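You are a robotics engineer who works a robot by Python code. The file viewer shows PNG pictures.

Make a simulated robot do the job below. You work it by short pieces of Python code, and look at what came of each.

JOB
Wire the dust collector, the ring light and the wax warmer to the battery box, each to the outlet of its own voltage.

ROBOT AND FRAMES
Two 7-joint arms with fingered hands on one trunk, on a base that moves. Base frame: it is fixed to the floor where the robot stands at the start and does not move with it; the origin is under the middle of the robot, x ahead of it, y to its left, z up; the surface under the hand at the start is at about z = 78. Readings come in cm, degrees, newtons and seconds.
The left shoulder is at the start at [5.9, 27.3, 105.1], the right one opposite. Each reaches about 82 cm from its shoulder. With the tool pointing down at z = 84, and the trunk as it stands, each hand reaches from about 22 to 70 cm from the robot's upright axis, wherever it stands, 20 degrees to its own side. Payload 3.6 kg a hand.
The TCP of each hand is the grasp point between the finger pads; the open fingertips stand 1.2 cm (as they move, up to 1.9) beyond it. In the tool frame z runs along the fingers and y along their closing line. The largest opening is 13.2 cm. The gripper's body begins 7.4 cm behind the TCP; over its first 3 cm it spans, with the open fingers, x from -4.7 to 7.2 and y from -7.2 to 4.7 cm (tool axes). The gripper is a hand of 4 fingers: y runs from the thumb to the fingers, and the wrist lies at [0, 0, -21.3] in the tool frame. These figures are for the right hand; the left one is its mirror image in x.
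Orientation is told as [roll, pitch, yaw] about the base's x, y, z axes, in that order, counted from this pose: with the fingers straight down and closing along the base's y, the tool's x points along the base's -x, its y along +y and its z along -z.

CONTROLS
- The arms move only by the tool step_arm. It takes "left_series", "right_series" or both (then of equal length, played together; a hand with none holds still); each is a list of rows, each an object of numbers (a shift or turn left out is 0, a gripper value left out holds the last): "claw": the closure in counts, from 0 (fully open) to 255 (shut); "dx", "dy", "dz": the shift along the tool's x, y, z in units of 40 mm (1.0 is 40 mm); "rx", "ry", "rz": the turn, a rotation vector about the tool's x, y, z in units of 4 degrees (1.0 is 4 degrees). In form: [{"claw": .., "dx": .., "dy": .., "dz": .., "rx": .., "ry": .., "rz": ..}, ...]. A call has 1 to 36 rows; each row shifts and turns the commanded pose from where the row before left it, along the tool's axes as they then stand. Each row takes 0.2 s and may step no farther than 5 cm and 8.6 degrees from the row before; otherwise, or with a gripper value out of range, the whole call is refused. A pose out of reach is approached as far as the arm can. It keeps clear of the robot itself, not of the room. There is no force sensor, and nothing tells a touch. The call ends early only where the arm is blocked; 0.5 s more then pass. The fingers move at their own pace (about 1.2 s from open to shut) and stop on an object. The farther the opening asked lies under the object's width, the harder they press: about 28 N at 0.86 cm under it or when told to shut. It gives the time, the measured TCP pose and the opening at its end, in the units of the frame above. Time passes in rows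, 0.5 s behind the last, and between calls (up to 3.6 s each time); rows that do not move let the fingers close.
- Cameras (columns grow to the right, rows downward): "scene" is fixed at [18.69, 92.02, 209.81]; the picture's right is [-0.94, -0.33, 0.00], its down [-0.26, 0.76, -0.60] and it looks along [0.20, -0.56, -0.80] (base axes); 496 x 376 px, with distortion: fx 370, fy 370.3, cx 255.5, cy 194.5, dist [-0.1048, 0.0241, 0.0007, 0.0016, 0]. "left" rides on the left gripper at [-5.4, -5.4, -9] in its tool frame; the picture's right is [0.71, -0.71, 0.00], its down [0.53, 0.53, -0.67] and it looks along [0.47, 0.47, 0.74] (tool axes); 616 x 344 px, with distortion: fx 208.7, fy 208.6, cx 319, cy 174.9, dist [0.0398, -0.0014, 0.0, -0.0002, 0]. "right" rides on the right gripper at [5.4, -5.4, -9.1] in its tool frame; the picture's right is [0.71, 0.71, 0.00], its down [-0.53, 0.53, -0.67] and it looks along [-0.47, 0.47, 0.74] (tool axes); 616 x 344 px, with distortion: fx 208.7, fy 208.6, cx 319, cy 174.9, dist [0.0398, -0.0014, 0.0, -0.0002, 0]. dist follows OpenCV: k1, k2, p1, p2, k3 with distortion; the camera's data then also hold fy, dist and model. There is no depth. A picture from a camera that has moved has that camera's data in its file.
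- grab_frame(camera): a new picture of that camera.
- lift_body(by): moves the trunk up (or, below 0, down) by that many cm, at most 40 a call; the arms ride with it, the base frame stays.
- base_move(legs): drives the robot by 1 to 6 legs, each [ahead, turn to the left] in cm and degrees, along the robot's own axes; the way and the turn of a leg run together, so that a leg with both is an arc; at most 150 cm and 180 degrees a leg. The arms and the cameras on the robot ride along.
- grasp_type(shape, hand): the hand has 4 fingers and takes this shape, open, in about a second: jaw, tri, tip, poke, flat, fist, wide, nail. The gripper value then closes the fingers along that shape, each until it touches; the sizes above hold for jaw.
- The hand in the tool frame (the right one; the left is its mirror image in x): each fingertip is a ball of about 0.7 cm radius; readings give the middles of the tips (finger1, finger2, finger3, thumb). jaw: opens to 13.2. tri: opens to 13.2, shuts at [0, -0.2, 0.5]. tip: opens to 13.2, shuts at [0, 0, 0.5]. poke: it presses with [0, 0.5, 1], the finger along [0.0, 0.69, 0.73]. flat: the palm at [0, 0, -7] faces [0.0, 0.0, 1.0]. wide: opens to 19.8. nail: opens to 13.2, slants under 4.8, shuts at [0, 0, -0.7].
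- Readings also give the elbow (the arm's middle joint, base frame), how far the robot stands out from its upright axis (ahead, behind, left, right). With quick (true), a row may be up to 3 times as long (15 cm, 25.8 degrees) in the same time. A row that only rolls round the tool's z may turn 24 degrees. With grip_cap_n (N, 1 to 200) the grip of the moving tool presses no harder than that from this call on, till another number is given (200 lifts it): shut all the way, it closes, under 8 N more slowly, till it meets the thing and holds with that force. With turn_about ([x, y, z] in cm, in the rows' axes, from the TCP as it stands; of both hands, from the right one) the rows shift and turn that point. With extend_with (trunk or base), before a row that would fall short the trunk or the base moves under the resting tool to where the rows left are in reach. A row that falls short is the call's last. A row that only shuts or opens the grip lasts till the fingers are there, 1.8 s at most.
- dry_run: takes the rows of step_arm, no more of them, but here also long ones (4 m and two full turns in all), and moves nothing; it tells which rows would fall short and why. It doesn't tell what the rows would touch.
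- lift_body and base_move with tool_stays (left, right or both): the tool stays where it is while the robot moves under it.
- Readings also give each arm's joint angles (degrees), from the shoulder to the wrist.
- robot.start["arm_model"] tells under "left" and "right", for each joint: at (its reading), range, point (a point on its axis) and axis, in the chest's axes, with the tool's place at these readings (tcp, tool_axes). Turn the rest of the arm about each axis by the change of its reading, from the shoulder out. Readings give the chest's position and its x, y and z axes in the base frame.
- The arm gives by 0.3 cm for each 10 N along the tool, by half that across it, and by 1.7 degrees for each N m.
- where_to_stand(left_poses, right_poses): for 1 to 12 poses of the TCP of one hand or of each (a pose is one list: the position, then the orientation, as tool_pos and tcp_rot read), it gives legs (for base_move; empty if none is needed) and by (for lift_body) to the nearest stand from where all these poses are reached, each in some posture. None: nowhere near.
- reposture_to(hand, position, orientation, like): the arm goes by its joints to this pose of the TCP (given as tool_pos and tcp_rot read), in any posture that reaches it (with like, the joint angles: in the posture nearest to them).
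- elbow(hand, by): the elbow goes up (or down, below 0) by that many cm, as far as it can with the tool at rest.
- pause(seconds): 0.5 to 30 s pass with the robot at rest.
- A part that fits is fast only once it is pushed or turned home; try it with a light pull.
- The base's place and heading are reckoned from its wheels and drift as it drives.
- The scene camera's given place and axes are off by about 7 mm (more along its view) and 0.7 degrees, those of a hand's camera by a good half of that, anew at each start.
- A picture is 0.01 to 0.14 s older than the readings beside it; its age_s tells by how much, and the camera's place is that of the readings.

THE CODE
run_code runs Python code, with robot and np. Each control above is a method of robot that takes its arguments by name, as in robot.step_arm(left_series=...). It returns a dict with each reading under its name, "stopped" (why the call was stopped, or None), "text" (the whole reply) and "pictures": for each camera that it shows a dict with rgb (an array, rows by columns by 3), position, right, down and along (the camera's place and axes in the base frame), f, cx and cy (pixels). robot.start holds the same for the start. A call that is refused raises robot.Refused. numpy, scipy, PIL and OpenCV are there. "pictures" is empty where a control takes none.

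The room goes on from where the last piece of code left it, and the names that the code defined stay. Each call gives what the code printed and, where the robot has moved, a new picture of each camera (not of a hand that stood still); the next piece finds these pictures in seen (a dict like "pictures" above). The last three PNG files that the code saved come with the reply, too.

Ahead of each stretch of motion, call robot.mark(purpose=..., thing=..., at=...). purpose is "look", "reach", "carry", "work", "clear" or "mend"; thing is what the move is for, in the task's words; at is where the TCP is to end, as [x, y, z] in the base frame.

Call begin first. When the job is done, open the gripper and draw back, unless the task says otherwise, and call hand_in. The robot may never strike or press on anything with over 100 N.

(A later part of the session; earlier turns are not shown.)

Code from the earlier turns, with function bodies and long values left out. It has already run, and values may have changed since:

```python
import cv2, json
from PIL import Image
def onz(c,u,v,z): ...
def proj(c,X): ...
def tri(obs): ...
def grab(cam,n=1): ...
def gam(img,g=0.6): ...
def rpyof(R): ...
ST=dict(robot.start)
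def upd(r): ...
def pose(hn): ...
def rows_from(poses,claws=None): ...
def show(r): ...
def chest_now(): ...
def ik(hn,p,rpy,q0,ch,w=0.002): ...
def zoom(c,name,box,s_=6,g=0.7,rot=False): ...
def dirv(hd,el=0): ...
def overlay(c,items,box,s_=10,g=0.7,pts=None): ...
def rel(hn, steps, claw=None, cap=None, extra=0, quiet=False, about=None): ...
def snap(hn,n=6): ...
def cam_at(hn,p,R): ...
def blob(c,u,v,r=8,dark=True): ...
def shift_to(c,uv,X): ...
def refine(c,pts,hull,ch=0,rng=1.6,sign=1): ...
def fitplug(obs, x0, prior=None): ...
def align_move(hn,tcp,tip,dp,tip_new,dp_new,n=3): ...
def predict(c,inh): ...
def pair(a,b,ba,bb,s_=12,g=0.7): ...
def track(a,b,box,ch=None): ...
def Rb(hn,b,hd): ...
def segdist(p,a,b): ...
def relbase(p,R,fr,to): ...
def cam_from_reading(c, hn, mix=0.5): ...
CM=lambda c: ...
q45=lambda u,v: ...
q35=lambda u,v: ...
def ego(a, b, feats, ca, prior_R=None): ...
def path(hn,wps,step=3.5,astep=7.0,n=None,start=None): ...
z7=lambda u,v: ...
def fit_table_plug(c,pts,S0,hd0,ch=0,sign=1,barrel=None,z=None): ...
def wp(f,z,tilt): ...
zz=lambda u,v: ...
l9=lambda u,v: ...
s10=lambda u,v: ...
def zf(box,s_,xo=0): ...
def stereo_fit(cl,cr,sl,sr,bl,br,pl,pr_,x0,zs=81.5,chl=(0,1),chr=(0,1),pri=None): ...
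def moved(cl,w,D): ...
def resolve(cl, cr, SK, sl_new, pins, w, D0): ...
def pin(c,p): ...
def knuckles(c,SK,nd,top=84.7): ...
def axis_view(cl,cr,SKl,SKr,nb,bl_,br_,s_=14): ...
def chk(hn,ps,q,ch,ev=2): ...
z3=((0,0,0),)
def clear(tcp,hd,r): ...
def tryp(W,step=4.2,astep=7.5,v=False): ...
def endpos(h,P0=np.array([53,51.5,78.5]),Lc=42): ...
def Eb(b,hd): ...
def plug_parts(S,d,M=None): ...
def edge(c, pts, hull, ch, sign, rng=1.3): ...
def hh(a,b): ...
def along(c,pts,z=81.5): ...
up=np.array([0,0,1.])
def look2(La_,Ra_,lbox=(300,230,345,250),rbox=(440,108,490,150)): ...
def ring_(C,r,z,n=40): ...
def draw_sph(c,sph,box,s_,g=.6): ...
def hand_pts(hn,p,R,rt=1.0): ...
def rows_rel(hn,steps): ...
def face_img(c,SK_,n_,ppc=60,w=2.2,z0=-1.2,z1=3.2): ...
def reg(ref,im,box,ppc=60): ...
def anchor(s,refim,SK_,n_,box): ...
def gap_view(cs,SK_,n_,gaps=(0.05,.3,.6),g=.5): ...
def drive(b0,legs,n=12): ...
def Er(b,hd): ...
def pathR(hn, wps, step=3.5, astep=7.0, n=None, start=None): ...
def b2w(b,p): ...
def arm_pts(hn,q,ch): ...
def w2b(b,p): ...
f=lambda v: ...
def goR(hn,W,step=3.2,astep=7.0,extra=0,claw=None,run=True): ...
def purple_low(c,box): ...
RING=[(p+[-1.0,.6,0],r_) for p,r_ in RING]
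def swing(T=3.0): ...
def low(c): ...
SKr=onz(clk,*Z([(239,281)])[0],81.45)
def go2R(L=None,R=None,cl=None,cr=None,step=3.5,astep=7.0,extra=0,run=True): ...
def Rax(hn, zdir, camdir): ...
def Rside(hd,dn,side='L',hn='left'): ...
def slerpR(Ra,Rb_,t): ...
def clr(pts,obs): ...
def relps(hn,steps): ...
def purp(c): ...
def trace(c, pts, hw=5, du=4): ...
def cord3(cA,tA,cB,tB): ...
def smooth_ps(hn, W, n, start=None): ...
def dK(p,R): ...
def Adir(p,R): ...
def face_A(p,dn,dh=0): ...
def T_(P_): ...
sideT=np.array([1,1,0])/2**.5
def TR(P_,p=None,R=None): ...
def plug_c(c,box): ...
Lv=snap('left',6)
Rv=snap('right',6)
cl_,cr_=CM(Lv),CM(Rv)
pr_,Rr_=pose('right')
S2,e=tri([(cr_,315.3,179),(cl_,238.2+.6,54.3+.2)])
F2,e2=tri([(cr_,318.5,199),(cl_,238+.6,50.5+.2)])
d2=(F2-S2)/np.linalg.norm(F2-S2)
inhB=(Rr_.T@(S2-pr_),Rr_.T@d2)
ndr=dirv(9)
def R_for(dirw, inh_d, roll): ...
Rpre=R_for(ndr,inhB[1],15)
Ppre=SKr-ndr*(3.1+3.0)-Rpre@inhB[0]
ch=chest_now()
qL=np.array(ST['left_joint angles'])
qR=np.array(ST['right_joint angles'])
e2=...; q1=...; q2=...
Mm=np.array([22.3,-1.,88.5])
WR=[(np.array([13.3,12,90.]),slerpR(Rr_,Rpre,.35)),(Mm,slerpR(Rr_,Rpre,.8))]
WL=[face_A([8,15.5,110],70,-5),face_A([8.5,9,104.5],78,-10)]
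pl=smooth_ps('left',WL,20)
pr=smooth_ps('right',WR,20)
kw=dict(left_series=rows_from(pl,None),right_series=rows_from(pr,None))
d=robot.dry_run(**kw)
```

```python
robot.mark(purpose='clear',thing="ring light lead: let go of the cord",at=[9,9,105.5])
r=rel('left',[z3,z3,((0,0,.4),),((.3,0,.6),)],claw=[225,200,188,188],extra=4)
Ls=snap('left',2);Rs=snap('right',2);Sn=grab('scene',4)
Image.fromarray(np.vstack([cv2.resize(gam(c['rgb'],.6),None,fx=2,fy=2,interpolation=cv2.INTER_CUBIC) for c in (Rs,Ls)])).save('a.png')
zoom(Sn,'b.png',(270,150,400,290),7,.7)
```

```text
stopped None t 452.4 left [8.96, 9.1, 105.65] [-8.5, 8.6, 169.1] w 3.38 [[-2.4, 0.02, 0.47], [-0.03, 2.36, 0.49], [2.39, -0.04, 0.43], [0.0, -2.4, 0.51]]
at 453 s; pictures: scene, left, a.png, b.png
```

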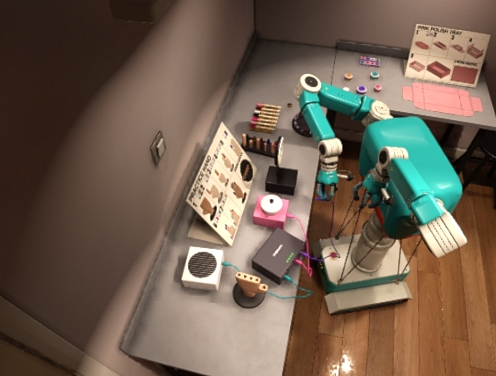

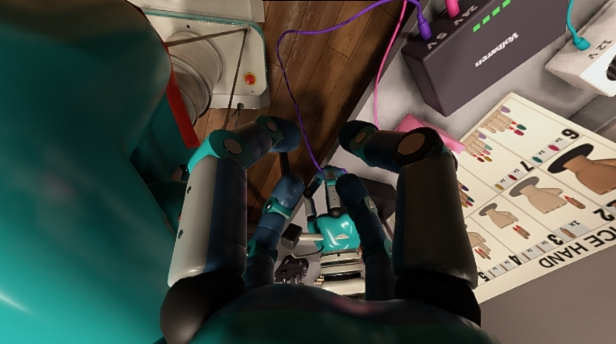

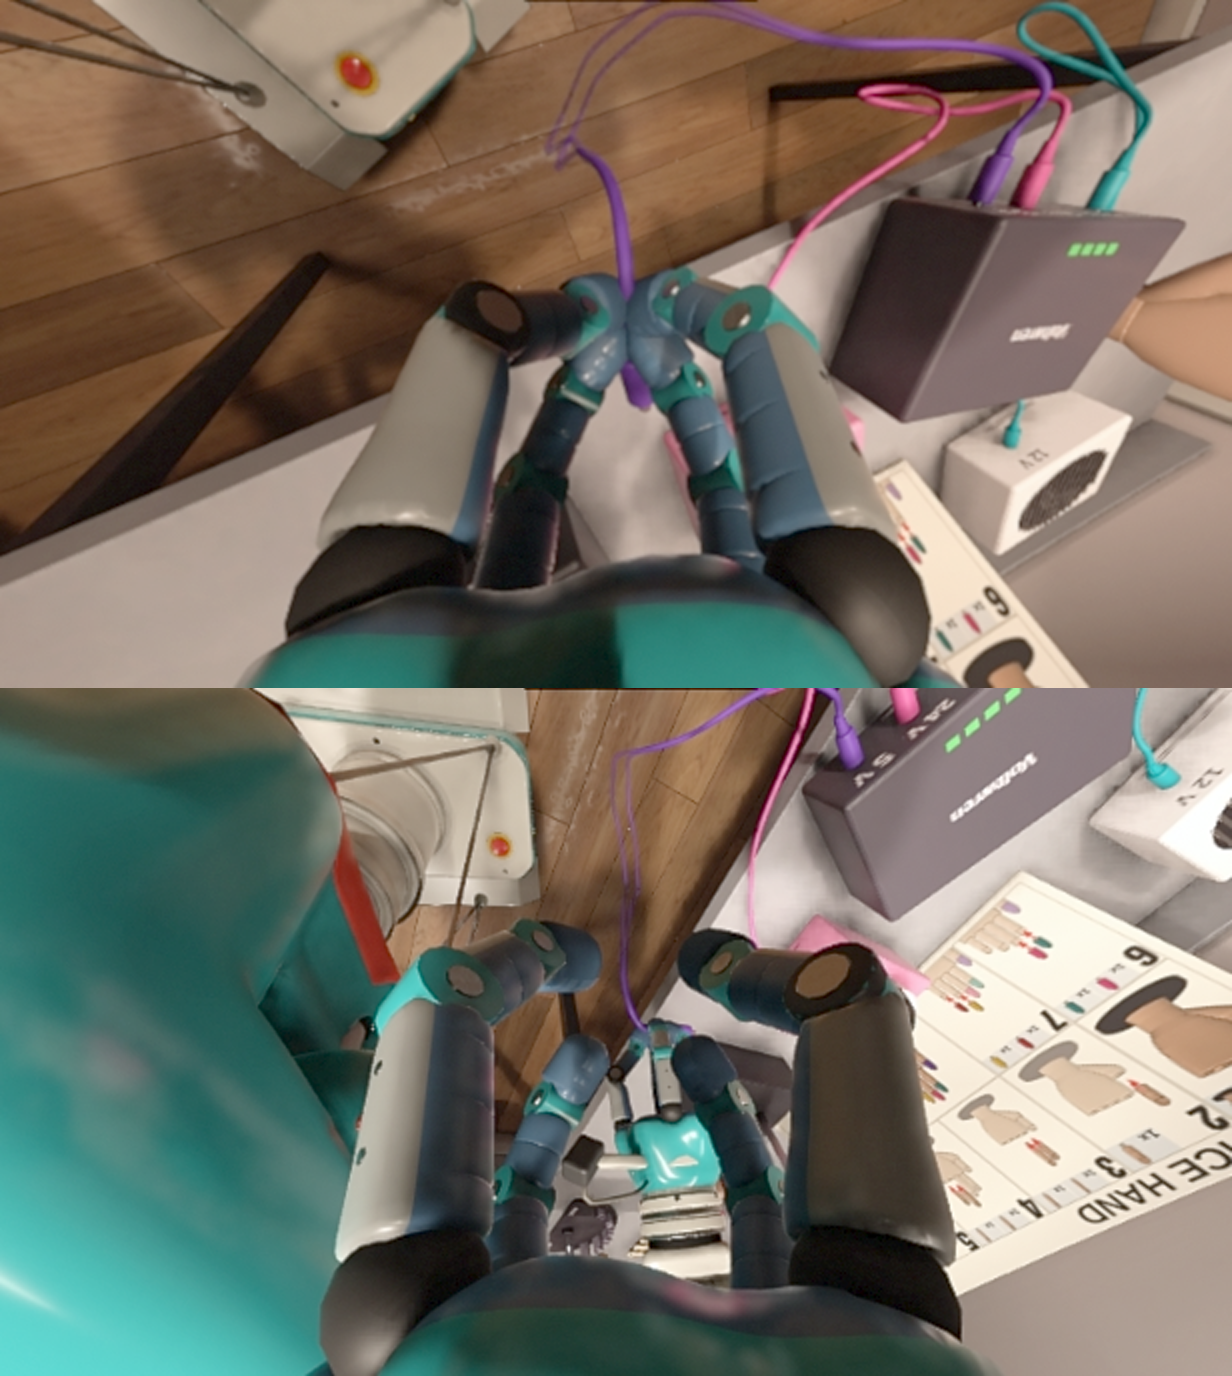

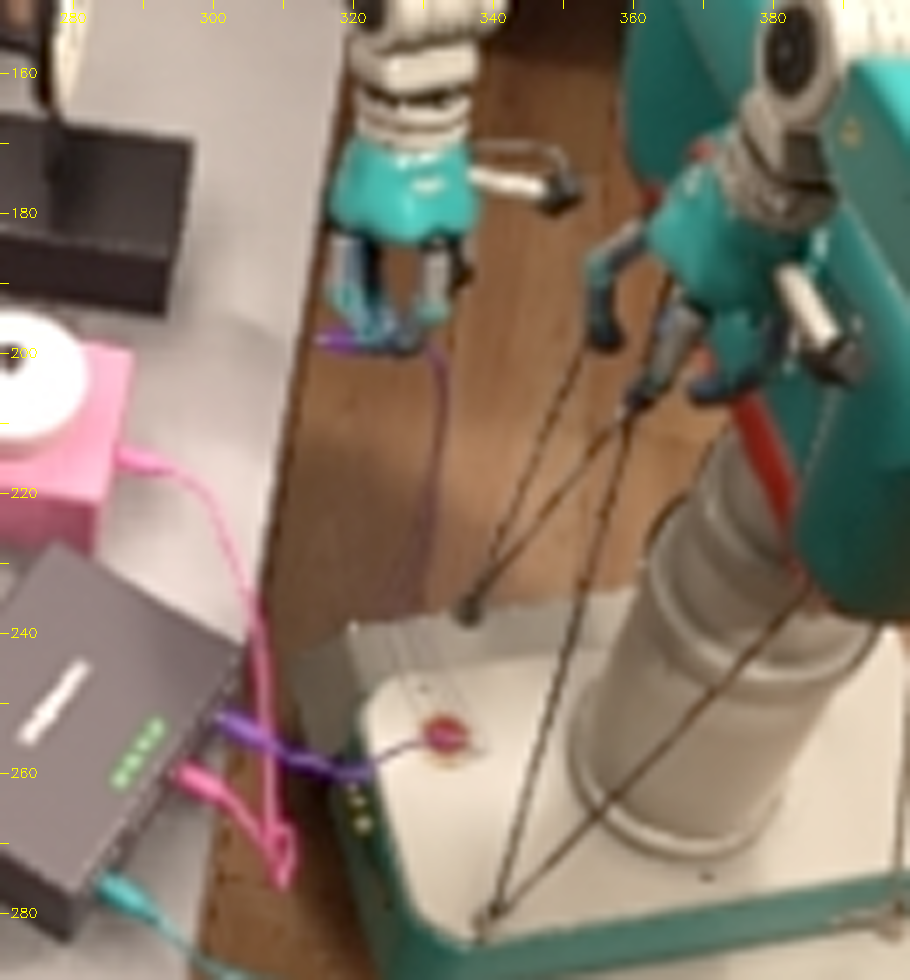

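```python
ch=chest_now();qL=np.array(ST['left_joint angles']);qR=np.array(ST['right_joint angles'])
ltr=np.cross(up,ndr)
Pfin=SKr-ndr*2.2-Rpre@inhB[0];print(Pfin)
qf,e,el=ik('right',Pfin,rpyof(Rpre),qR,ch);bf=arm_pts('right',qf,ch);print(np.round(qf),e,np.round(el),hh(bf,RING))
POT=[(np.array([43,9,z]),4.6) for z in (82,84.)]+[(np.array([43+3.5*np.cos(a),9+3.5*np.sin(a),87.6]),1.1) for a in np.arange(0,6.28,.4)]+[(np.array([43,9,89.3]),1.)]+[(np.array([x,y,84.]),.7) for x in np.arange(37,50,1.5) for y in (2.5,5,8,11,14)]
print(len(RING),np.round([r[0] for r in RING][-6:],1))
for a_,s_ in((4.3,2),(4.8,1.5)):
  for bx,by in((-.1,.6),(-.15,.8),(0,.8),(-.2,1.0)):
    for hd in (-25,-45):
        Pb=SKr+a_*ndr+s_*ltr;Pb[2]=86.2;Rq=Rb('left',(bx,by,1),hd)
        q,e,el=ik('left',Pb,rpyof(Rq),np.array([99,53,-89,81,113,-66,-66.]),ch);a=arm_pts('left',q,ch);c=cam_at('left',Pb,Rq)
        print(a_,s_,bx,by,hd,np.round(q),e,'hands',hh(a,bf)[0],'ring',hh(a,RING)[0],'pot',hh(a,POT)[0],'low %.1f'%min(p[2]-r for p,r in a[11:] if r>.8),'cam',np.round(c['position'],1),np.round(proj(c,np.array([SKr,SKr-4*ndr]))).tolist())
```

```text
[ 33.34 -10.16  81.95]
[101.  60. -95. 133.  79. -58.  76.] 0.0 [ 43. -41. 113.] (np.float64(7.35), 10, 16)
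82 [[45.8 -8.1 89. ]
 [45.8 -8.1 90. ]
 [45.8 -8.1 91. ]
 [45.8 -8.1 92. ]
 [45.8 -8.1 93. ]
 [45.8 -8.1 94. ]]
4.3 2 -0.1 0.6 -25 [101.  16. -81.  65. 120. -62. -37.] 0.0 hands 1.32 ring -0.21 pot 3.72 low 85.0 cam [33.6  0.4 91.7] [[290.0, 66.0], [238.0, -9.0]]
4.3 2 -0.1 0.6 -45 [101.  16. -81.  65. 120. -62. -57.] 0.0 hands 1.82 ring -0.21 pot 3.53 low 85.0 cam [35.2  2.3 90.7] [[271.0, 80.0], [206.0, 35.0]]
4.3 2 -0.15 0.8 -25 [ 96.  19. -79.  68. 122. -57. -40.] 0.0 hands 1.48 ring 0.86 pot 3.34 low 84.6 cam [33.4  1.  90.4] [[297.0, 59.0], [244.0, -21.0]]
4.3 2 -0.15 0.8 -45 [ 96.  19. -79.  68. 122. -57. -60.] 0.0 hands 1.8 ring 0.86 pot 3.15 low 84.6 cam [35.   2.8 89.2] [[275.0, 71.0], [206.0, 23.0]]
4.3 2 0 0.8 -25 [ 97.  14. -78.  57. 128. -66. -45.] 0.0 hands 1.97 ring 0.18 pot 3.35 low 84.7 cam [34.3  1.3 91.2] [[305.0, 65.0], [262.0, -9.0]]
4.3 2 0 0.8 -45 [ 97.  14. -78.  57. 128. -66. -65.] 0.0 hands 1.99 ring 0.18 pot 3.13 low 84.6 cam [35.8  3.  89.9] [[286.0, 74.0], [226.0, 25.0]]
4.3 2 -0.2 1.0 -25 [ 93.  20. -77.  70. 124. -53. -44.] 0.0 hands 1.61 ring 1.62 pot 2.96 low 84.4 cam [33.3  1.4 89.3] [[303.0, 53.0], [249.0, -31.0]]
4.3 2 -0.2 1.0 -45 [ 93.  20. -77.  70. 124. -53. -64.] 0.0 hands 1.79 ring 1.53 pot 2.71 low 84.4 cam [34.9  3.  88. ] [[277.0, 64.0], [205.0, 13.0]]
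4.8 1.5 -0.1 0.6 -25 [101.  14. -81.  62. 121. -62. -38.] 0.0 hands 1.41 ring -0.79 pot 4.07 low 85.0 cam [34.2 -0.  91.7] [[290.0, 54.0], [234.0, -29.0]]
4.8 1.5 -0.1 0.6 -45 [101.  14. -81.  62. 121. -62. -58.] 0.0 hands 1.89 ring -0.79 pot 3.86 low 85.0 cam [35.7  1.9 90.7] [[267.0, 71.0], [196.0, 21.0]]
4.8 1.5 -0.15 0.8 -25 [ 97.  17. -79.  66. 123. -57. -41.] 0.0 hands 1.51 ring 0.29 pot 3.71 low 84.6 cam [34.   0.6 90.4] [[297.0, 47.0], [240.0, -42.0]]
4.8 1.5 -0.15 0.8 -45 [ 97.  17. -79.  66. 123. -57. -61.] 0.0 hands 1.91 ring 0.29 pot 3.49 low 84.6 cam [35.6  2.4 89.2] [[269.0, 62.0], [195.0, 8.0]]
4.8 1.5 0 0.8 -25 [ 97.  12. -78.  54. 128. -67. -46.] 0.0 hands 2.03 ring -0.34 pot 3.73 low 84.7 cam [34.8  0.9 91.2] [[306.0, 54.0], [260.0, -28.0]]
4.8 1.5 0 0.8 -45 [ 97.  12. -78.  54. 128. -67. -66.] 0.0 hands 2.3 ring -0.34 pot 3.17 low 84.6 cam [36.4  2.6 89.9] [[281.0, 65.0], [218.0, 11.0]]
4.8 1.5 -0.2 1.0 -25 [ 93.  19. -77.  68. 125. -54. -45.] 0.0 hands 1.6 ring 1.08 pot 3.22 low 84.4 cam [33.8  1.  89.3] [[303.0, 42.0], [244.0, -53.0]]
4.8 1.5 -0.2 1.0 -45 [ 93.  19. -77.  68. 125. -54. -65.] 0.0 hands 1.84 ring 0.83 pot 2.5 low 84.4 cam [35.5  2.6 88. ] [[271.0, 55.0], [193.0, -3.0]]
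at 453 s; pictures: none, as the robot has not moved
```

```python
def hh_(a,b):
    A=np.array([p for p,r in a]);B=np.array([p for p,r in b]);return float((np.linalg.norm(A[:,None]-B[None],axis=2)-np.array([r for p,r in a])[:,None]-np.array([r for p,r in b])[None]).min())
res=[]
for roll in (15,25):
  Rf_=R_for(ndr,inhB[1],roll);Pf_=SKr-ndr*2.2-Rf_@inhB[0];bf=hand_pts('right',Pf_,Rf_)
  for a_ in (2.3,3,3.7,4.4):
   for s_ in (2,2.6,3.1):
    for bx in (-.15,-.3,-.45):
      for by in (.6,.75,.9):
        for hd in (-45,-60,-75):
            Pb=SKr+a_*ndr+s_*ltr;Pb[2]=86.2;Rq=Rb('left',(bx,by,1),hd);a=hand_pts('left',Pb,Rq);c=cam_at('left',Pb,Rq)
            lo=min(p[2]-r for p,r in a if r>.95)
            res.append((round(min(hh_(a,bf),hh_(a,RING),hh_(a,POT)),2),roll,a_,s_,bx,by,hd,round(hh_(a,bf),1),round(hh_(a,RING),1),round(hh_(a,POT),1),round(lo,1),np.round(proj(c,np.array([SKr,SKr-4*ndr]))).tolist()))
res.sort(key=lambda x:-x[0])
for x in res[:14]: print(x)
for x in [x for x in res if x[1]==15][:6]: print(x)
```

```text
(2.39, 25, 4.4, 3.1, -0.45, 0.6, -45, 2.5, 2.4, 2.7, np.float64(85.8), [[238.0, 87.0], [154.0, 52.0]])
(2.38, 25, 3, 3.1, -0.15, 0.9, -60, 2.4, 2.7, 2.4, np.float64(85.1), [[283.0, 96.0], [223.0, 74.0]])
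(2.34, 25, 3.7, 3.1, -0.45, 0.75, -60, 2.3, 2.7, 2.7, np.float64(85.7), [[249.0, 102.0], [176.0, 90.0]])
(2.32, 25, 4.4, 3.1, -0.45, 0.75, -45, 2.6, 2.6, 2.3, np.float64(85.3), [[244.0, 79.0], [161.0, 42.0]])
(2.31, 25, 4.4, 3.1, -0.45, 0.75, -60, 2.8, 2.3, 2.6, np.float64(85.7), [[238.0, 100.0], [161.0, 88.0]])
(2.28, 25, 3.7, 3.1, -0.3, 0.75, -60, 2.6, 2.3, 2.6, np.float64(85.7), [[259.0, 100.0], [192.0, 83.0]])
(2.24, 15, 4.4, 3.1, -0.45, 0.75, -60, 2.2, 2.3, 2.6, np.float64(85.7), [[238.0, 100.0], [161.0, 88.0]])
(2.24, 25, 3.7, 3.1, -0.3, 0.75, -45, 2.2, 2.5, 2.4, np.float64(85.3), [[266.0, 85.0], [197.0, 47.0]])
(2.21, 25, 4.4, 2.6, -0.45, 0.9, -45, 2.4, 2.2, 2.5, np.float64(84.9), [[252.0, 70.0], [166.0, 27.0]])
(2.19, 25, 3, 3.1, -0.3, 0.9, -60, 2.2, 3.1, 2.4, np.float64(85.2), [[273.0, 96.0], [208.0, 78.0]])
(2.19, 25, 3.7, 3.1, -0.3, 0.9, -60, 2.7, 2.7, 2.2, np.float64(85.2), [[263.0, 93.0], [195.0, 74.0]])
(2.16, 25, 4.4, 2.6, -0.45, 0.75, -45, 2.2, 2.2, 2.7, np.float64(85.3), [[246.0, 76.0], [160.0, 36.0]])
(2.15, 25, 3, 3.1, -0.15, 0.75, -60, 2.3, 2.2, 2.6, np.float64(85.5), [[280.0, 102.0], [220.0, 82.0]])
(2.14, 15, 3.7, 3.1, -0.3, 0.9, -60, 2.1, 2.7, 2.2, np.float64(85.2), [[263.0, 93.0], [195.0, 74.0]])
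(2.24, 15, 4.4, 3.1, -0.45, 0.75, -60, 2.2, 2.3, 2.6, np.float64(85.7), [[238.0, 100.0], [161.0, 88.0]])
(2.14, 15, 3.7, 3.1, -0.3, 0.9, -60, 2.1, 2.7, 2.2, np.float64(85.2), [[263.0, 93.0], [195.0, 74.0]])
(2.1, 15, 4.4, 3.1, -0.3, 0.9, -45, 2.3, 2.5, 2.1, np.float64(84.9), [[261.0, 73.0], [188.0, 30.0]])
(2.09, 15, 4.4, 3.1, -0.45, 0.9, -45, 2.1, 2.6, 2.1, np.float64(84.9), [[250.0, 73.0], [168.0, 33.0]])
(2.07, 15, 3.7, 3.1, -0.3, 0.75, -60, 2.1, 2.3, 2.6, np.float64(85.7), [[259.0, 100.0], [192.0, 83.0]])
(2.05, 15, 4.4, 3.1, -0.3, 0.75, -45, 2.2, 2.1, 2.3, np.float64(85.3), [[256.0, 79.0], [182.0, 38.0]])
at 453 s; pictures: none, as the robot has not moved
```

```python
Rpre=R_for(ndr,inhB[1],21);Ppre=SKr-ndr*(3.1+2.2)-Rpre@inhB[0]
Rbr=Rb('left',(-.35,.75,1),-60);Pbr=SKr+3.7*ndr+3.0*ltr;Pbr[2]=86.2;Phov=Pbr+np.array([-1.,.5,1.8])
pl_,Rl_=pose('left');pr_,Rr_=pose('right')
WL=[(np.array([24,6,101.]),slerpR(Rl_,Rbr,.6)),(Phov+[-4,1.2,3.5],Rbr),(Phov,Rbr)]
WR=[(np.array([26,-9,84.5]),slerpR(Rr_,Rpre,.8)),(Ppre,Rpre)]
PS=go2R(L=WL,R=WR,step=3.2,run=False);q1,q2=qL.copy(),qR.copy()
for i,((p,R),(pp,RR)) in enumerate(zip(PS['left'],PS['right'])):
    q1,e1,el1=ik('left',p,rpyof(R),q1,ch);q2,e2,el2=ik('right',pp,rpyof(RR),q2,ch);a,b=arm_pts('left',q1,ch),arm_pts('right',q2,ch)
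    print(i,np.round(p,1),np.round(q1),e1,np.round(el1),'|',np.round(el2),e2,'ringL %.1f ringR %.1f pot %.1f mutual %.1f'%(hh_(a,RING),hh_(b,RING),hh_(a,POT),hh_(a,b)))
```

```text
14 DRY: every row is in reach
left fingertips at the last pose, as now bent (base frame): [[37.3, -5.5, 86.5], [38.7, -7.7, 88.6], [41.7, -6.1, 88.4], [40.3, -3.9, 86.3]]
right fingertips at the last pose, as now bent (base frame): [[29.9, -10.3, 81.7], [30.8, -10.1, 81.8], [31.0, -11.1, 81.4], [29.9, -11.0, 81.3]]
0 [  9.    9.1 105.6] [144.  70. -84. 135. 132. -83. -37.] 0.0 [-10.  31. 128.] | [ 42. -32. 114.] 0.0 ringL 32.1 ringR 9.6 pot 32.5 mutual 12.1
1 [ 10.7   9.  105.3] [142.  70. -85. 133. 130. -80. -40.] 0.0 [-10.  32. 128.] | [ 42. -33. 114.] 0.0 ringL 30.5 ringR 9.9 pot 30.9 mutual 11.9
2 [ 13.7   8.7 104.7] [138.  69. -86. 130. 128. -76. -43.] 0.0 [ -8.  32. 127.] | [ 42. -33. 115.] 0.0 ringL 27.7 ringR 10.4 pot 28.1 mutual 11.9
3 [ 16.7   8.2 103.8] [135.  67. -87. 126. 126. -71. -47.] 0.0 [ -7.  33. 126.] | [ 42. -34. 115.] 0.0 ringL 24.8 ringR 10.9 pot 25.3 mutual 12.3
4 [ 19.6   7.4 102.9] [131.  65. -88. 123. 125. -66. -50.] 0.0 [ -5.  33. 125.] | [ 42. -35. 115.] 0.0 ringL 21.9 ringR 11.4 pot 22.4 mutual 12.2
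5 [ 22.4   6.6 101.7] [127.  62. -89. 119. 125. -61. -53.] 0.0 [ -3.  33. 124.] | [ 42. -36. 115.] 0.0 ringL 19.1 ringR 11.8 pot 19.7 mutual 11.5
6 [ 25.1   5.5 100.4] [124.  59. -89. 116. 125. -56. -56.] 0.0 [ -1.  33. 122.] | [ 42. -36. 115.] 0.0 ringL 16.2 ringR 12.0 pot 17.0 mutual 10.9
7 [27.3  3.8 99. ] [120.  56. -89. 113. 124. -52. -57.] 0.0 [  1.  32. 121.] | [ 42. -37. 114.] 0.0 ringL 13.5 ringR 12.1 pot 14.7 mutual 10.0
8 [29.1  1.8 97.4] [117.  52. -89. 111. 124. -47. -58.] 0.0 [  3.  32. 120.] | [ 42. -38. 114.] 0.0 ringL 11.0 ringR 12.2 pot 12.5 mutual 8.8
9 [30.9 -0.3 95.8] [115.  48. -90. 108. 123. -43. -59.] 0.0 [  5.  31. 118.] | [ 43. -39. 114.] 0.0 ringL 8.7 ringR 12.1 pot 10.7 mutual 7.5
10 [32.7 -2.2 94.1] [112.  43. -90. 104. 122. -40. -60.] 0.0 [  7.  30. 117.] | [ 43. -40. 113.] 0.0 ringL 6.7 ringR 12.0 pot 8.8 mutual 6.1
11 [34.6 -3.8 92.2] [110.  38. -90. 100. 122. -38. -62.] 0.0 [  9.  29. 115.] | [ 43. -40. 113.] 0.0 ringL 4.8 ringR 11.8 pot 7.1 mutual 5.1
12 [36.9 -4.8 90.2] [108.  33. -91.  94. 122. -38. -65.] 0.0 [ 11.  27. 113.] | [ 43. -41. 112.] 0.0 ringL 3.0 ringR 11.3 pot 5.4 mutual 4.8
13 [38.6 -5.3 88.7] [107.  30. -91.  88. 123. -38. -68.] 0.0 [ 12.  26. 112.] | [ 43. -42. 112.] 0.0 ringL 2.3 ringR 10.8 pot 4.2 mutual 4.6
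14 [39.5 -5.5 88. ] [106.  28. -92.  86. 124. -38. -69.] 0.0 [ 13.  25. 111.] | [ 43. -42. 112.] 0.0 ringL 2.1 ringR 10.5 pot 3.7 mutual 4.7
at 456 s; pictures: scene
```

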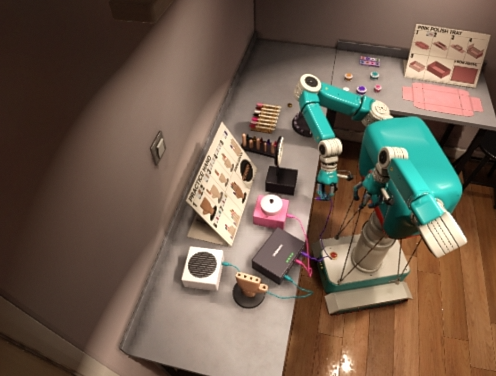

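```python
Phov=Pbr+np.array([-2.6,.8,2.2])
WL=[(np.array([24,6,100.]),slerpR(Rl_,Rbr,.6)),(Phov+[-3.5,1.2,3.],Rbr),(Phov,Rbr)]
robot.mark(purpose='carry',thing="ring light lead: free plug to the ring light's socket",at=[round(float(x),1) for x in Ppre])
r=go2R(L=WL,R=WR,cl=240,step=3.0,extra=1)
La=snap('left',8);Ra2=snap('right',8)
Image.fromarray(np.vstack([cv2.resize(gam(c['rgb'],.55),None,fx=2,fy=2,interpolation=cv2.INTER_CUBIC) for c in (Ra2,La)])).save('a.png')
zoom(Ra2,'b.png',(280,165,360,265),11,.4)
u,v=proj(CM(La),SKr[None])[0];print(u,v,proj(CM(Ra2),SKr[None]));zoom(La,'c.png',(int(u)-100,int(v)-55,int(u)+40,int(v)+35),8,.45)
```

```text
stopped None t 459.8
left [37.86, -5.16, 88.3] [32.5, 24.0, 172.2] w 0.7 q [104.3, 31.1, -88.2, 90.9, 117.9, -39.5, -63.8] el [11.44, 26.81, 110.5]
right [30.25, -10.79, 81.94] [18.6, 12.1, -39.4] w 0.67 q [101.3, 62.6, -96.4, 140.7, 70.5, -53.4, 86.5] el [42.55, -42.08, 112.48]
292.11487023653507 88.52375124257497 [[322.69 220.31]]
at 460 s; pictures: scene, right, left, a.png, b.png, c.png
```

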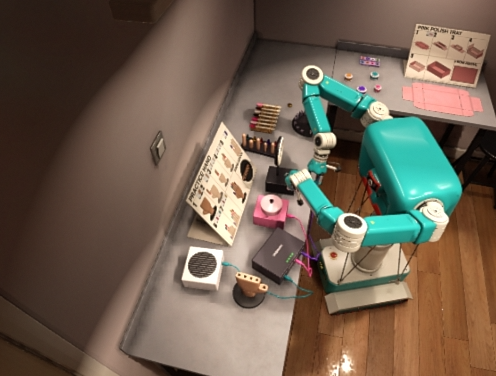

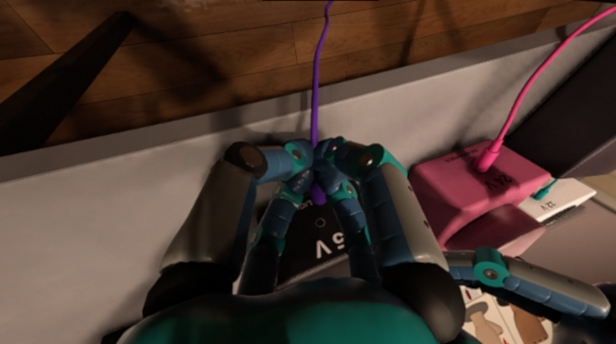

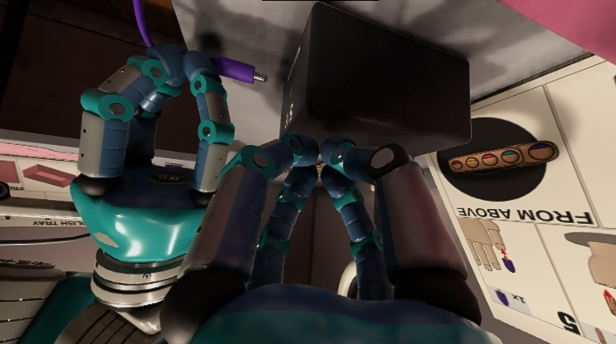

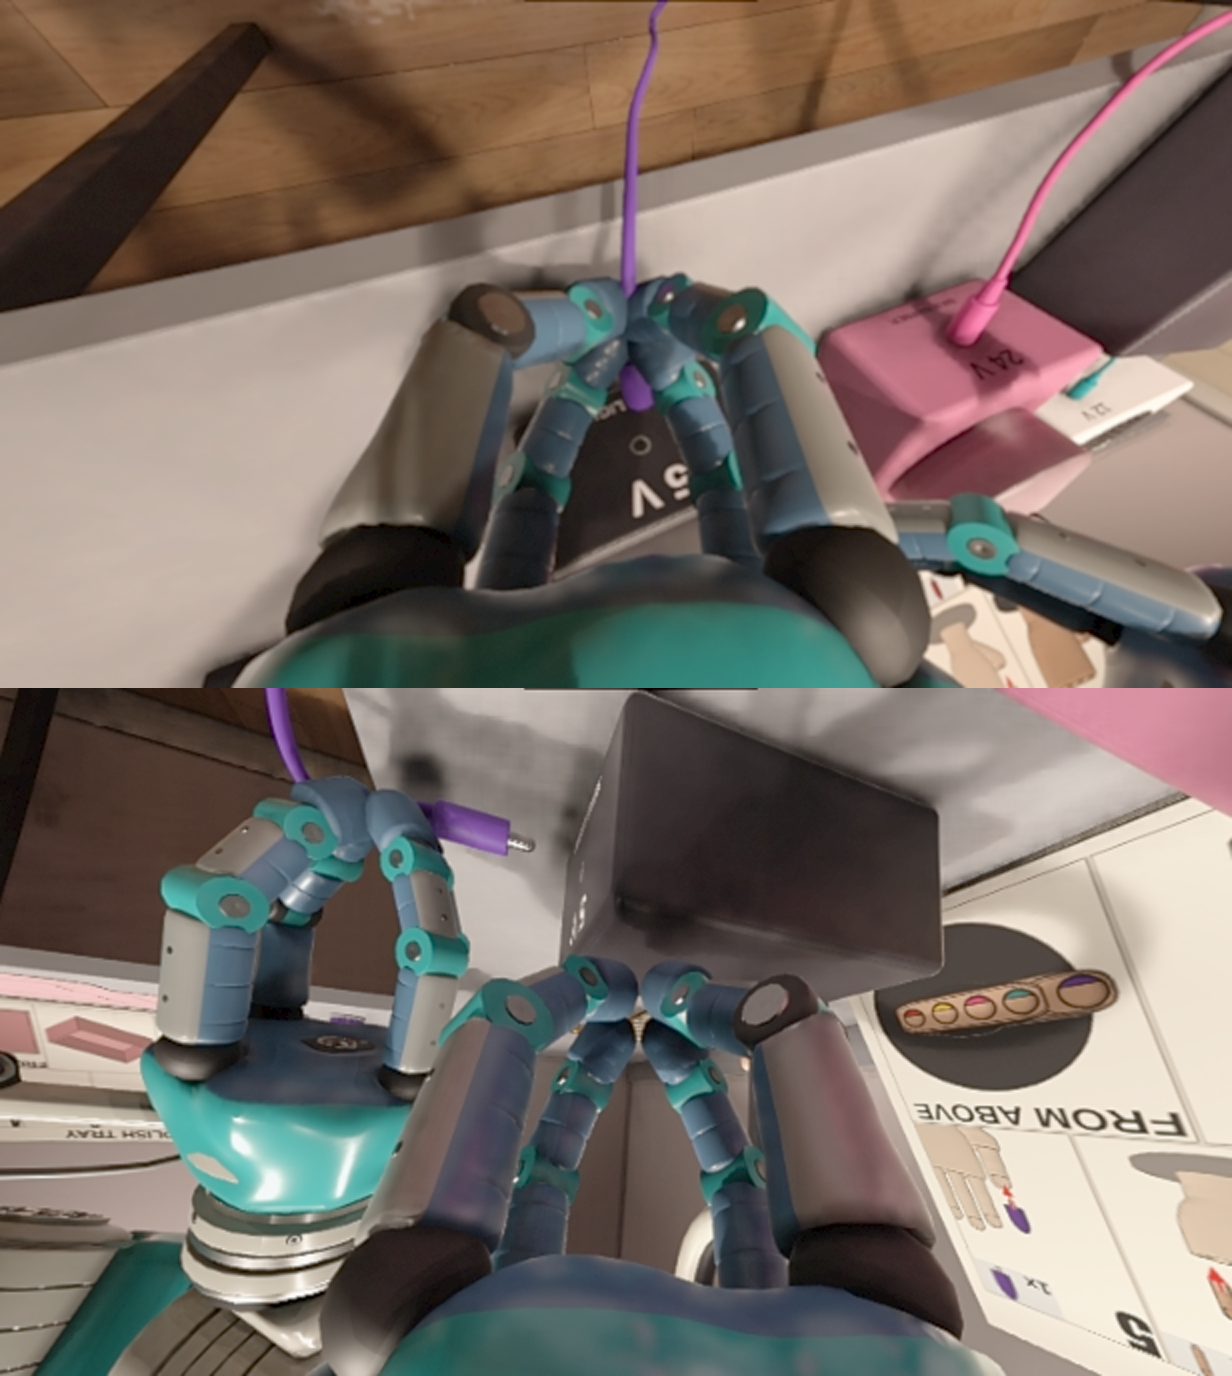

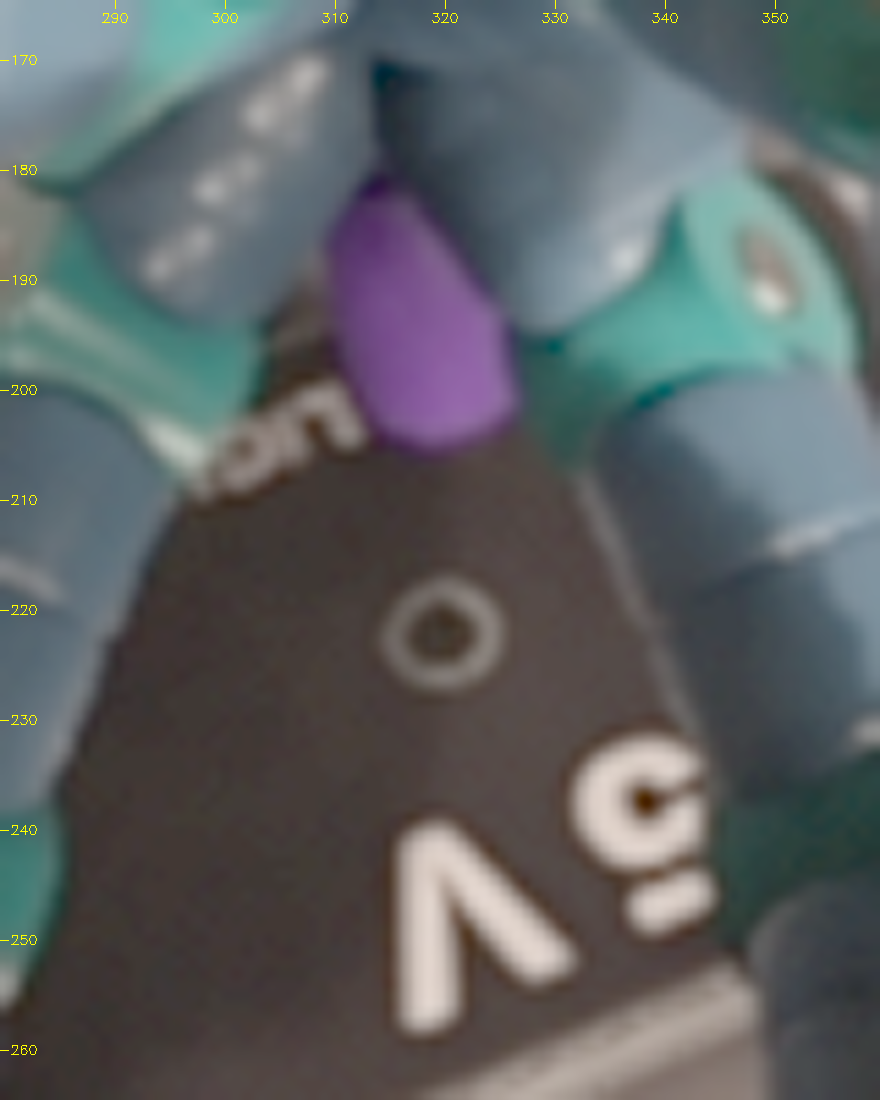

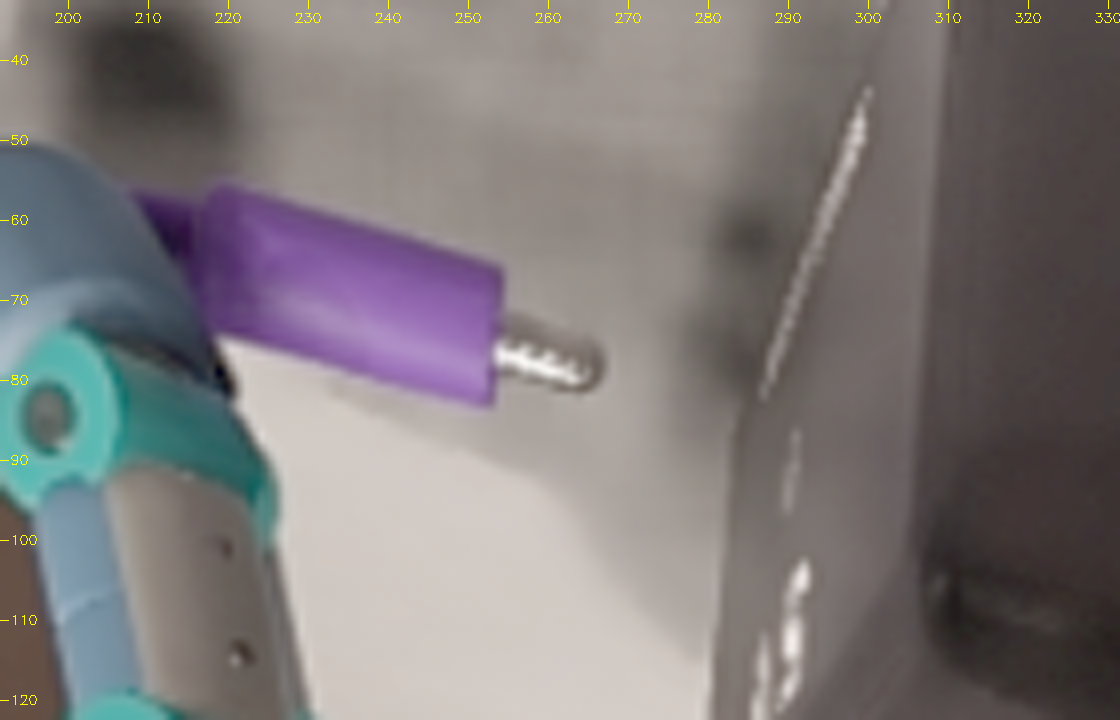

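```python
zoom(La,'c.png',(205,45,305,105),12,.45)
```

```text
at 460 s; pictures: c.png
```

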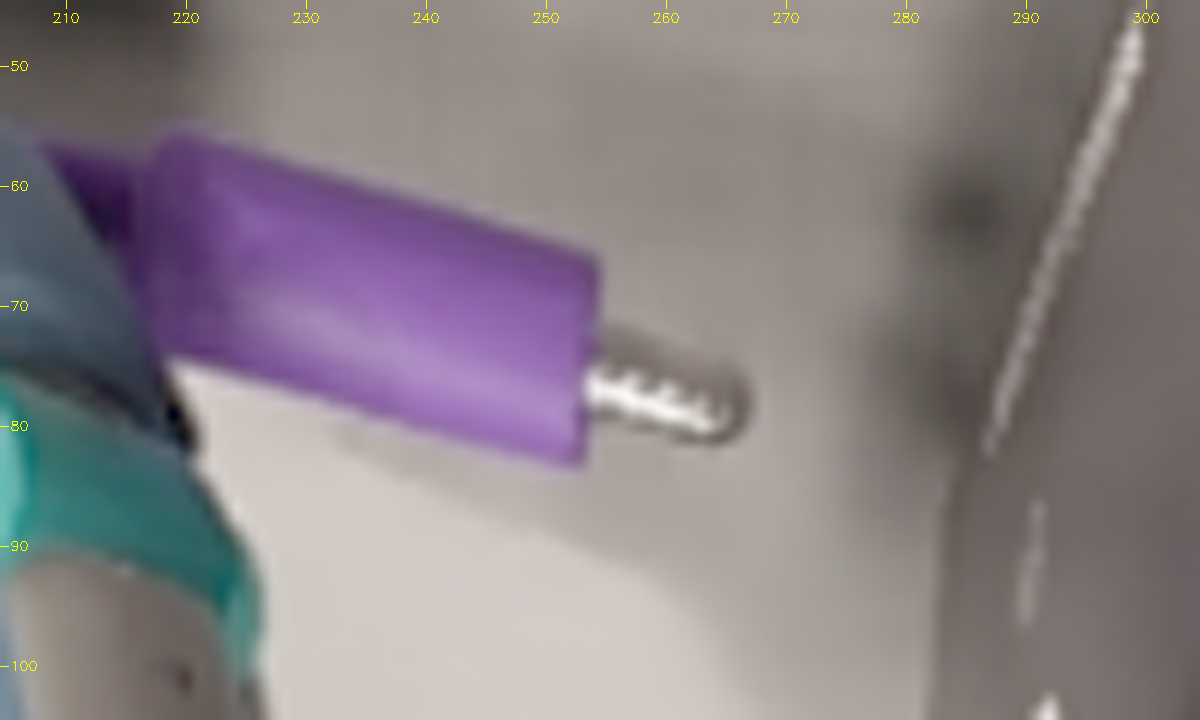

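```python
cr_=CM(Ra2);cl0=CM(La)
hR=(319.7,222.1);hL=(290.5,91.3)
X,e=tri([(cr_,*hR),(cl0,*hL)]);print('tri',X,e,'onz',onz(cr_,*hR,81.45))
SK2=onz(cr_,*hR,81.45);cl_,e=shift_to(cl0,hL,SK2);print('shift',e)
# face direction from the top front edge in both pictures
eR=[onz(cr_,u,v,84.7) for u,v in((322,264),(346,253.5))];print(np.degrees(np.arctan2(*(eR[1]-eR[0])[1::-1]))-90)
eL=[onz(cl_,u,v,78.1) for u,v in((315,2),(468,60))];print('side bottom',eL,np.degrees(np.arctan2(*(eL[1]-eL[0])[1::-1])))
pr_,Rr_=pose('right');S0_,d0_=pr_+Rr_@inhB[0],Rr_@inhB[1]
x0=np.r_[S0_,np.degrees(np.arctan2(d0_[1],d0_[0])),np.degrees(np.arcsin(d0_[2]))];print(x0)
pL=[(223,56.3),(230,58.6),(238,61),(246,63.5),(252,65.4),(254.4,68),(253.4,80.5),(250,82.8),(243,80.8),(235,78.7),(227,76.5),(221,74.8),(217,58)]
pR=[(309.3,189),(309.8,194),(311.3,199),(313.8,203),(317,205.2),(320,205.4),(324,204),(326.5,200.5),(326,196)]
bL=[(257,72.3),(262,73.7),(266,75.5),(267.2,78.5),(265.5,81.2),(261,81.2)]
x=x0
for it in range(3):
    pr=plug_parts(x[:3],dirv(x[3],x[4]))
    a=edge(La,pL,proj(cl_,pr[0]),(0,-1,1),-1) if it else np.array(pL);b=edge(Ra2,pR,proj(cr_,pr[0]),(0,-1,1),-1) if it else np.array(pR)
    x,sg,fun=fitplug([(cl_,0,a,.3),(cr_,0,b,.3),(cl_,2,bL,.5)],x)
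print(np.round(x,2),np.round(sg,2),np.round(fun,1))
dp=dirv(x[3],x[4]);tip=x[:3]+3.1*dp;print('tip rel socket: along %.2f left %.2f up %.2f'%((tip-SK2)@ndr,(tip-SK2)@ltr,(tip-SK2)[2]))
Image.fromarray(overlay(cl_,[(x[:3],dp)],(205,45,305,105),11,.45,[SK2])).save('a.png')
Image.fromarray(overlay(cr_,[(x[:3],dp)],(295,170,345,235),14,.45,[SK2])).save('b.png')
```

```text
tri [37.26 -9.8  81.53] [0.0, 0.0] onz [37.41 -9.76 81.45]
shift [ 0.13  0.08 -0.06]
7.436424177386485
side bottom [array([36.95, -5.2 , 78.1 ]), array([49.53, -3.06, 78.1 ])] 9.665185184148786
[ 32.   -10.43  81.44   8.76  -0.18]
[ 32.38 -10.15  81.1    7.08   0.24] [0.02 0.04 0.03 1.65 1.1 ] [ 1.9  1.6  1.8  1.   1.9 -0.5  0.3  1.3  1.4  1.4  0.7  1.4  6.7 -0.4  0.6 -3.2 -0.3  0.2  0.9  0.4 -1.8 -6.2 -0.9 -0.8  1.   2.   1.1 -0.3]
tip rel socket: along -1.93 left 0.30 up -0.33
at 460 s; pictures: a.png, b.png
```

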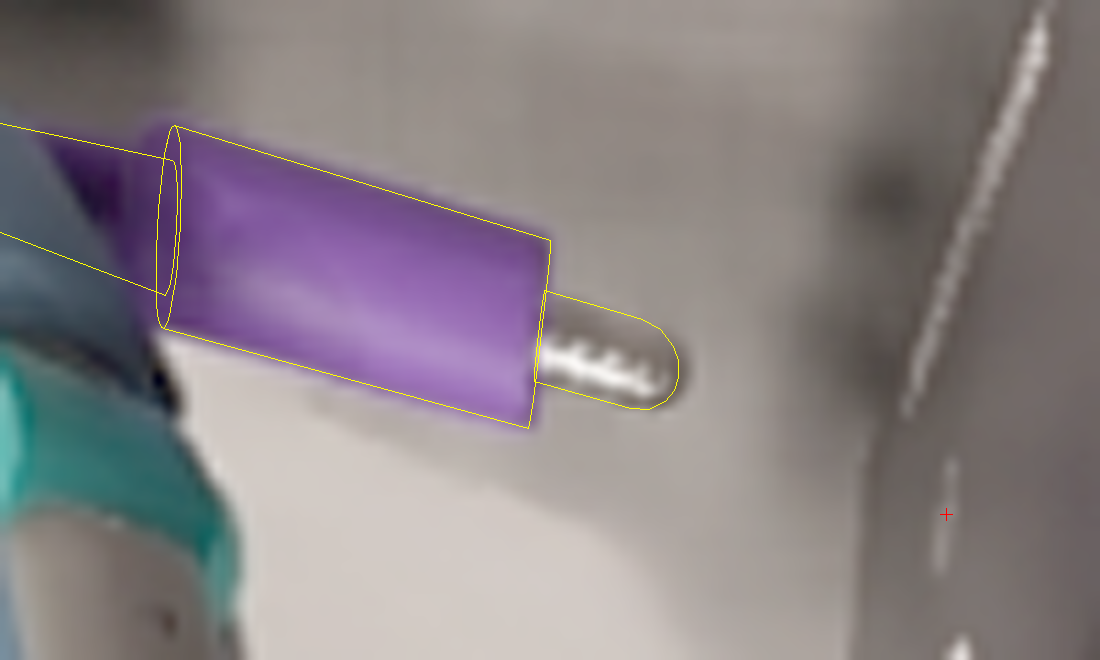

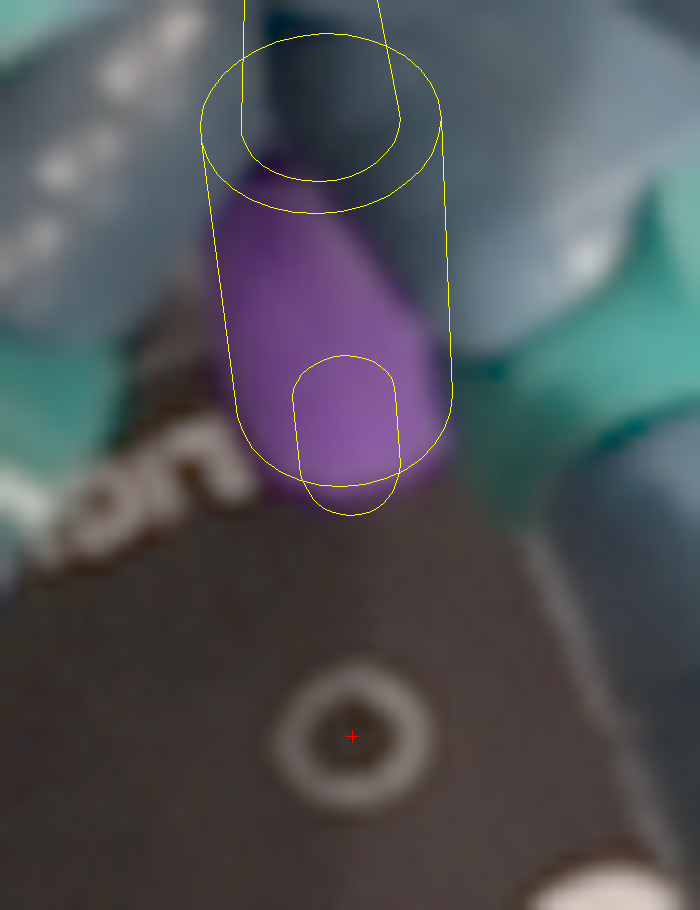

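```python
ndr=dirv(8.7);ltr=np.cross(up,ndr)
inhB=(Rr_.T@(x[:3]-pr_),Rr_.T@dp)
r=rel('right',align_move('right',pr_,tip,dp,SK2-0.35*ndr,dirv(8.4,0),3),extra=1)
Lb2=snap('left',8);Rb2=snap('right',8);knuckles(Rb2,SK2,ndr)
S1,d1=predict(Rb2,inhB);t1=S1+3.1*d1;print('by readings: along %.2f left %.2f up %.2f'%((t1-SK2)@ndr,(t1-SK2)@ltr,(t1-SK2)[2]))
print(track(La,Lb2,(282,40,312,125)))
zoom(Lb2,'a.png',(230,55,310,115),14,.45);zoom(Rb2,'b.png',(295,175,345,235),16,.4)
```

```text
move [ 1.63 -0.17  0.36] [-0.04  0.24  1.32]
stopped None t 460.9 right [31.9, -10.8, 82.32] [18.2, 12.3, -37.9] w 0.67 [[0.51, 0.01, 0.14], [0.02, 0.65, 0.37], [-0.82, -0.02, 0.39], [0.04, -0.63, 0.35]]
knuckle: to face 3.03, over top 1.98
knuckle: to face 3.27, over top -0.02
by readings: along -0.27 left 0.16 up 0.23
(array([ 0.23, -0.34]), 0.23)
at 461 s; pictures: scene, right, a.png, b.png
```

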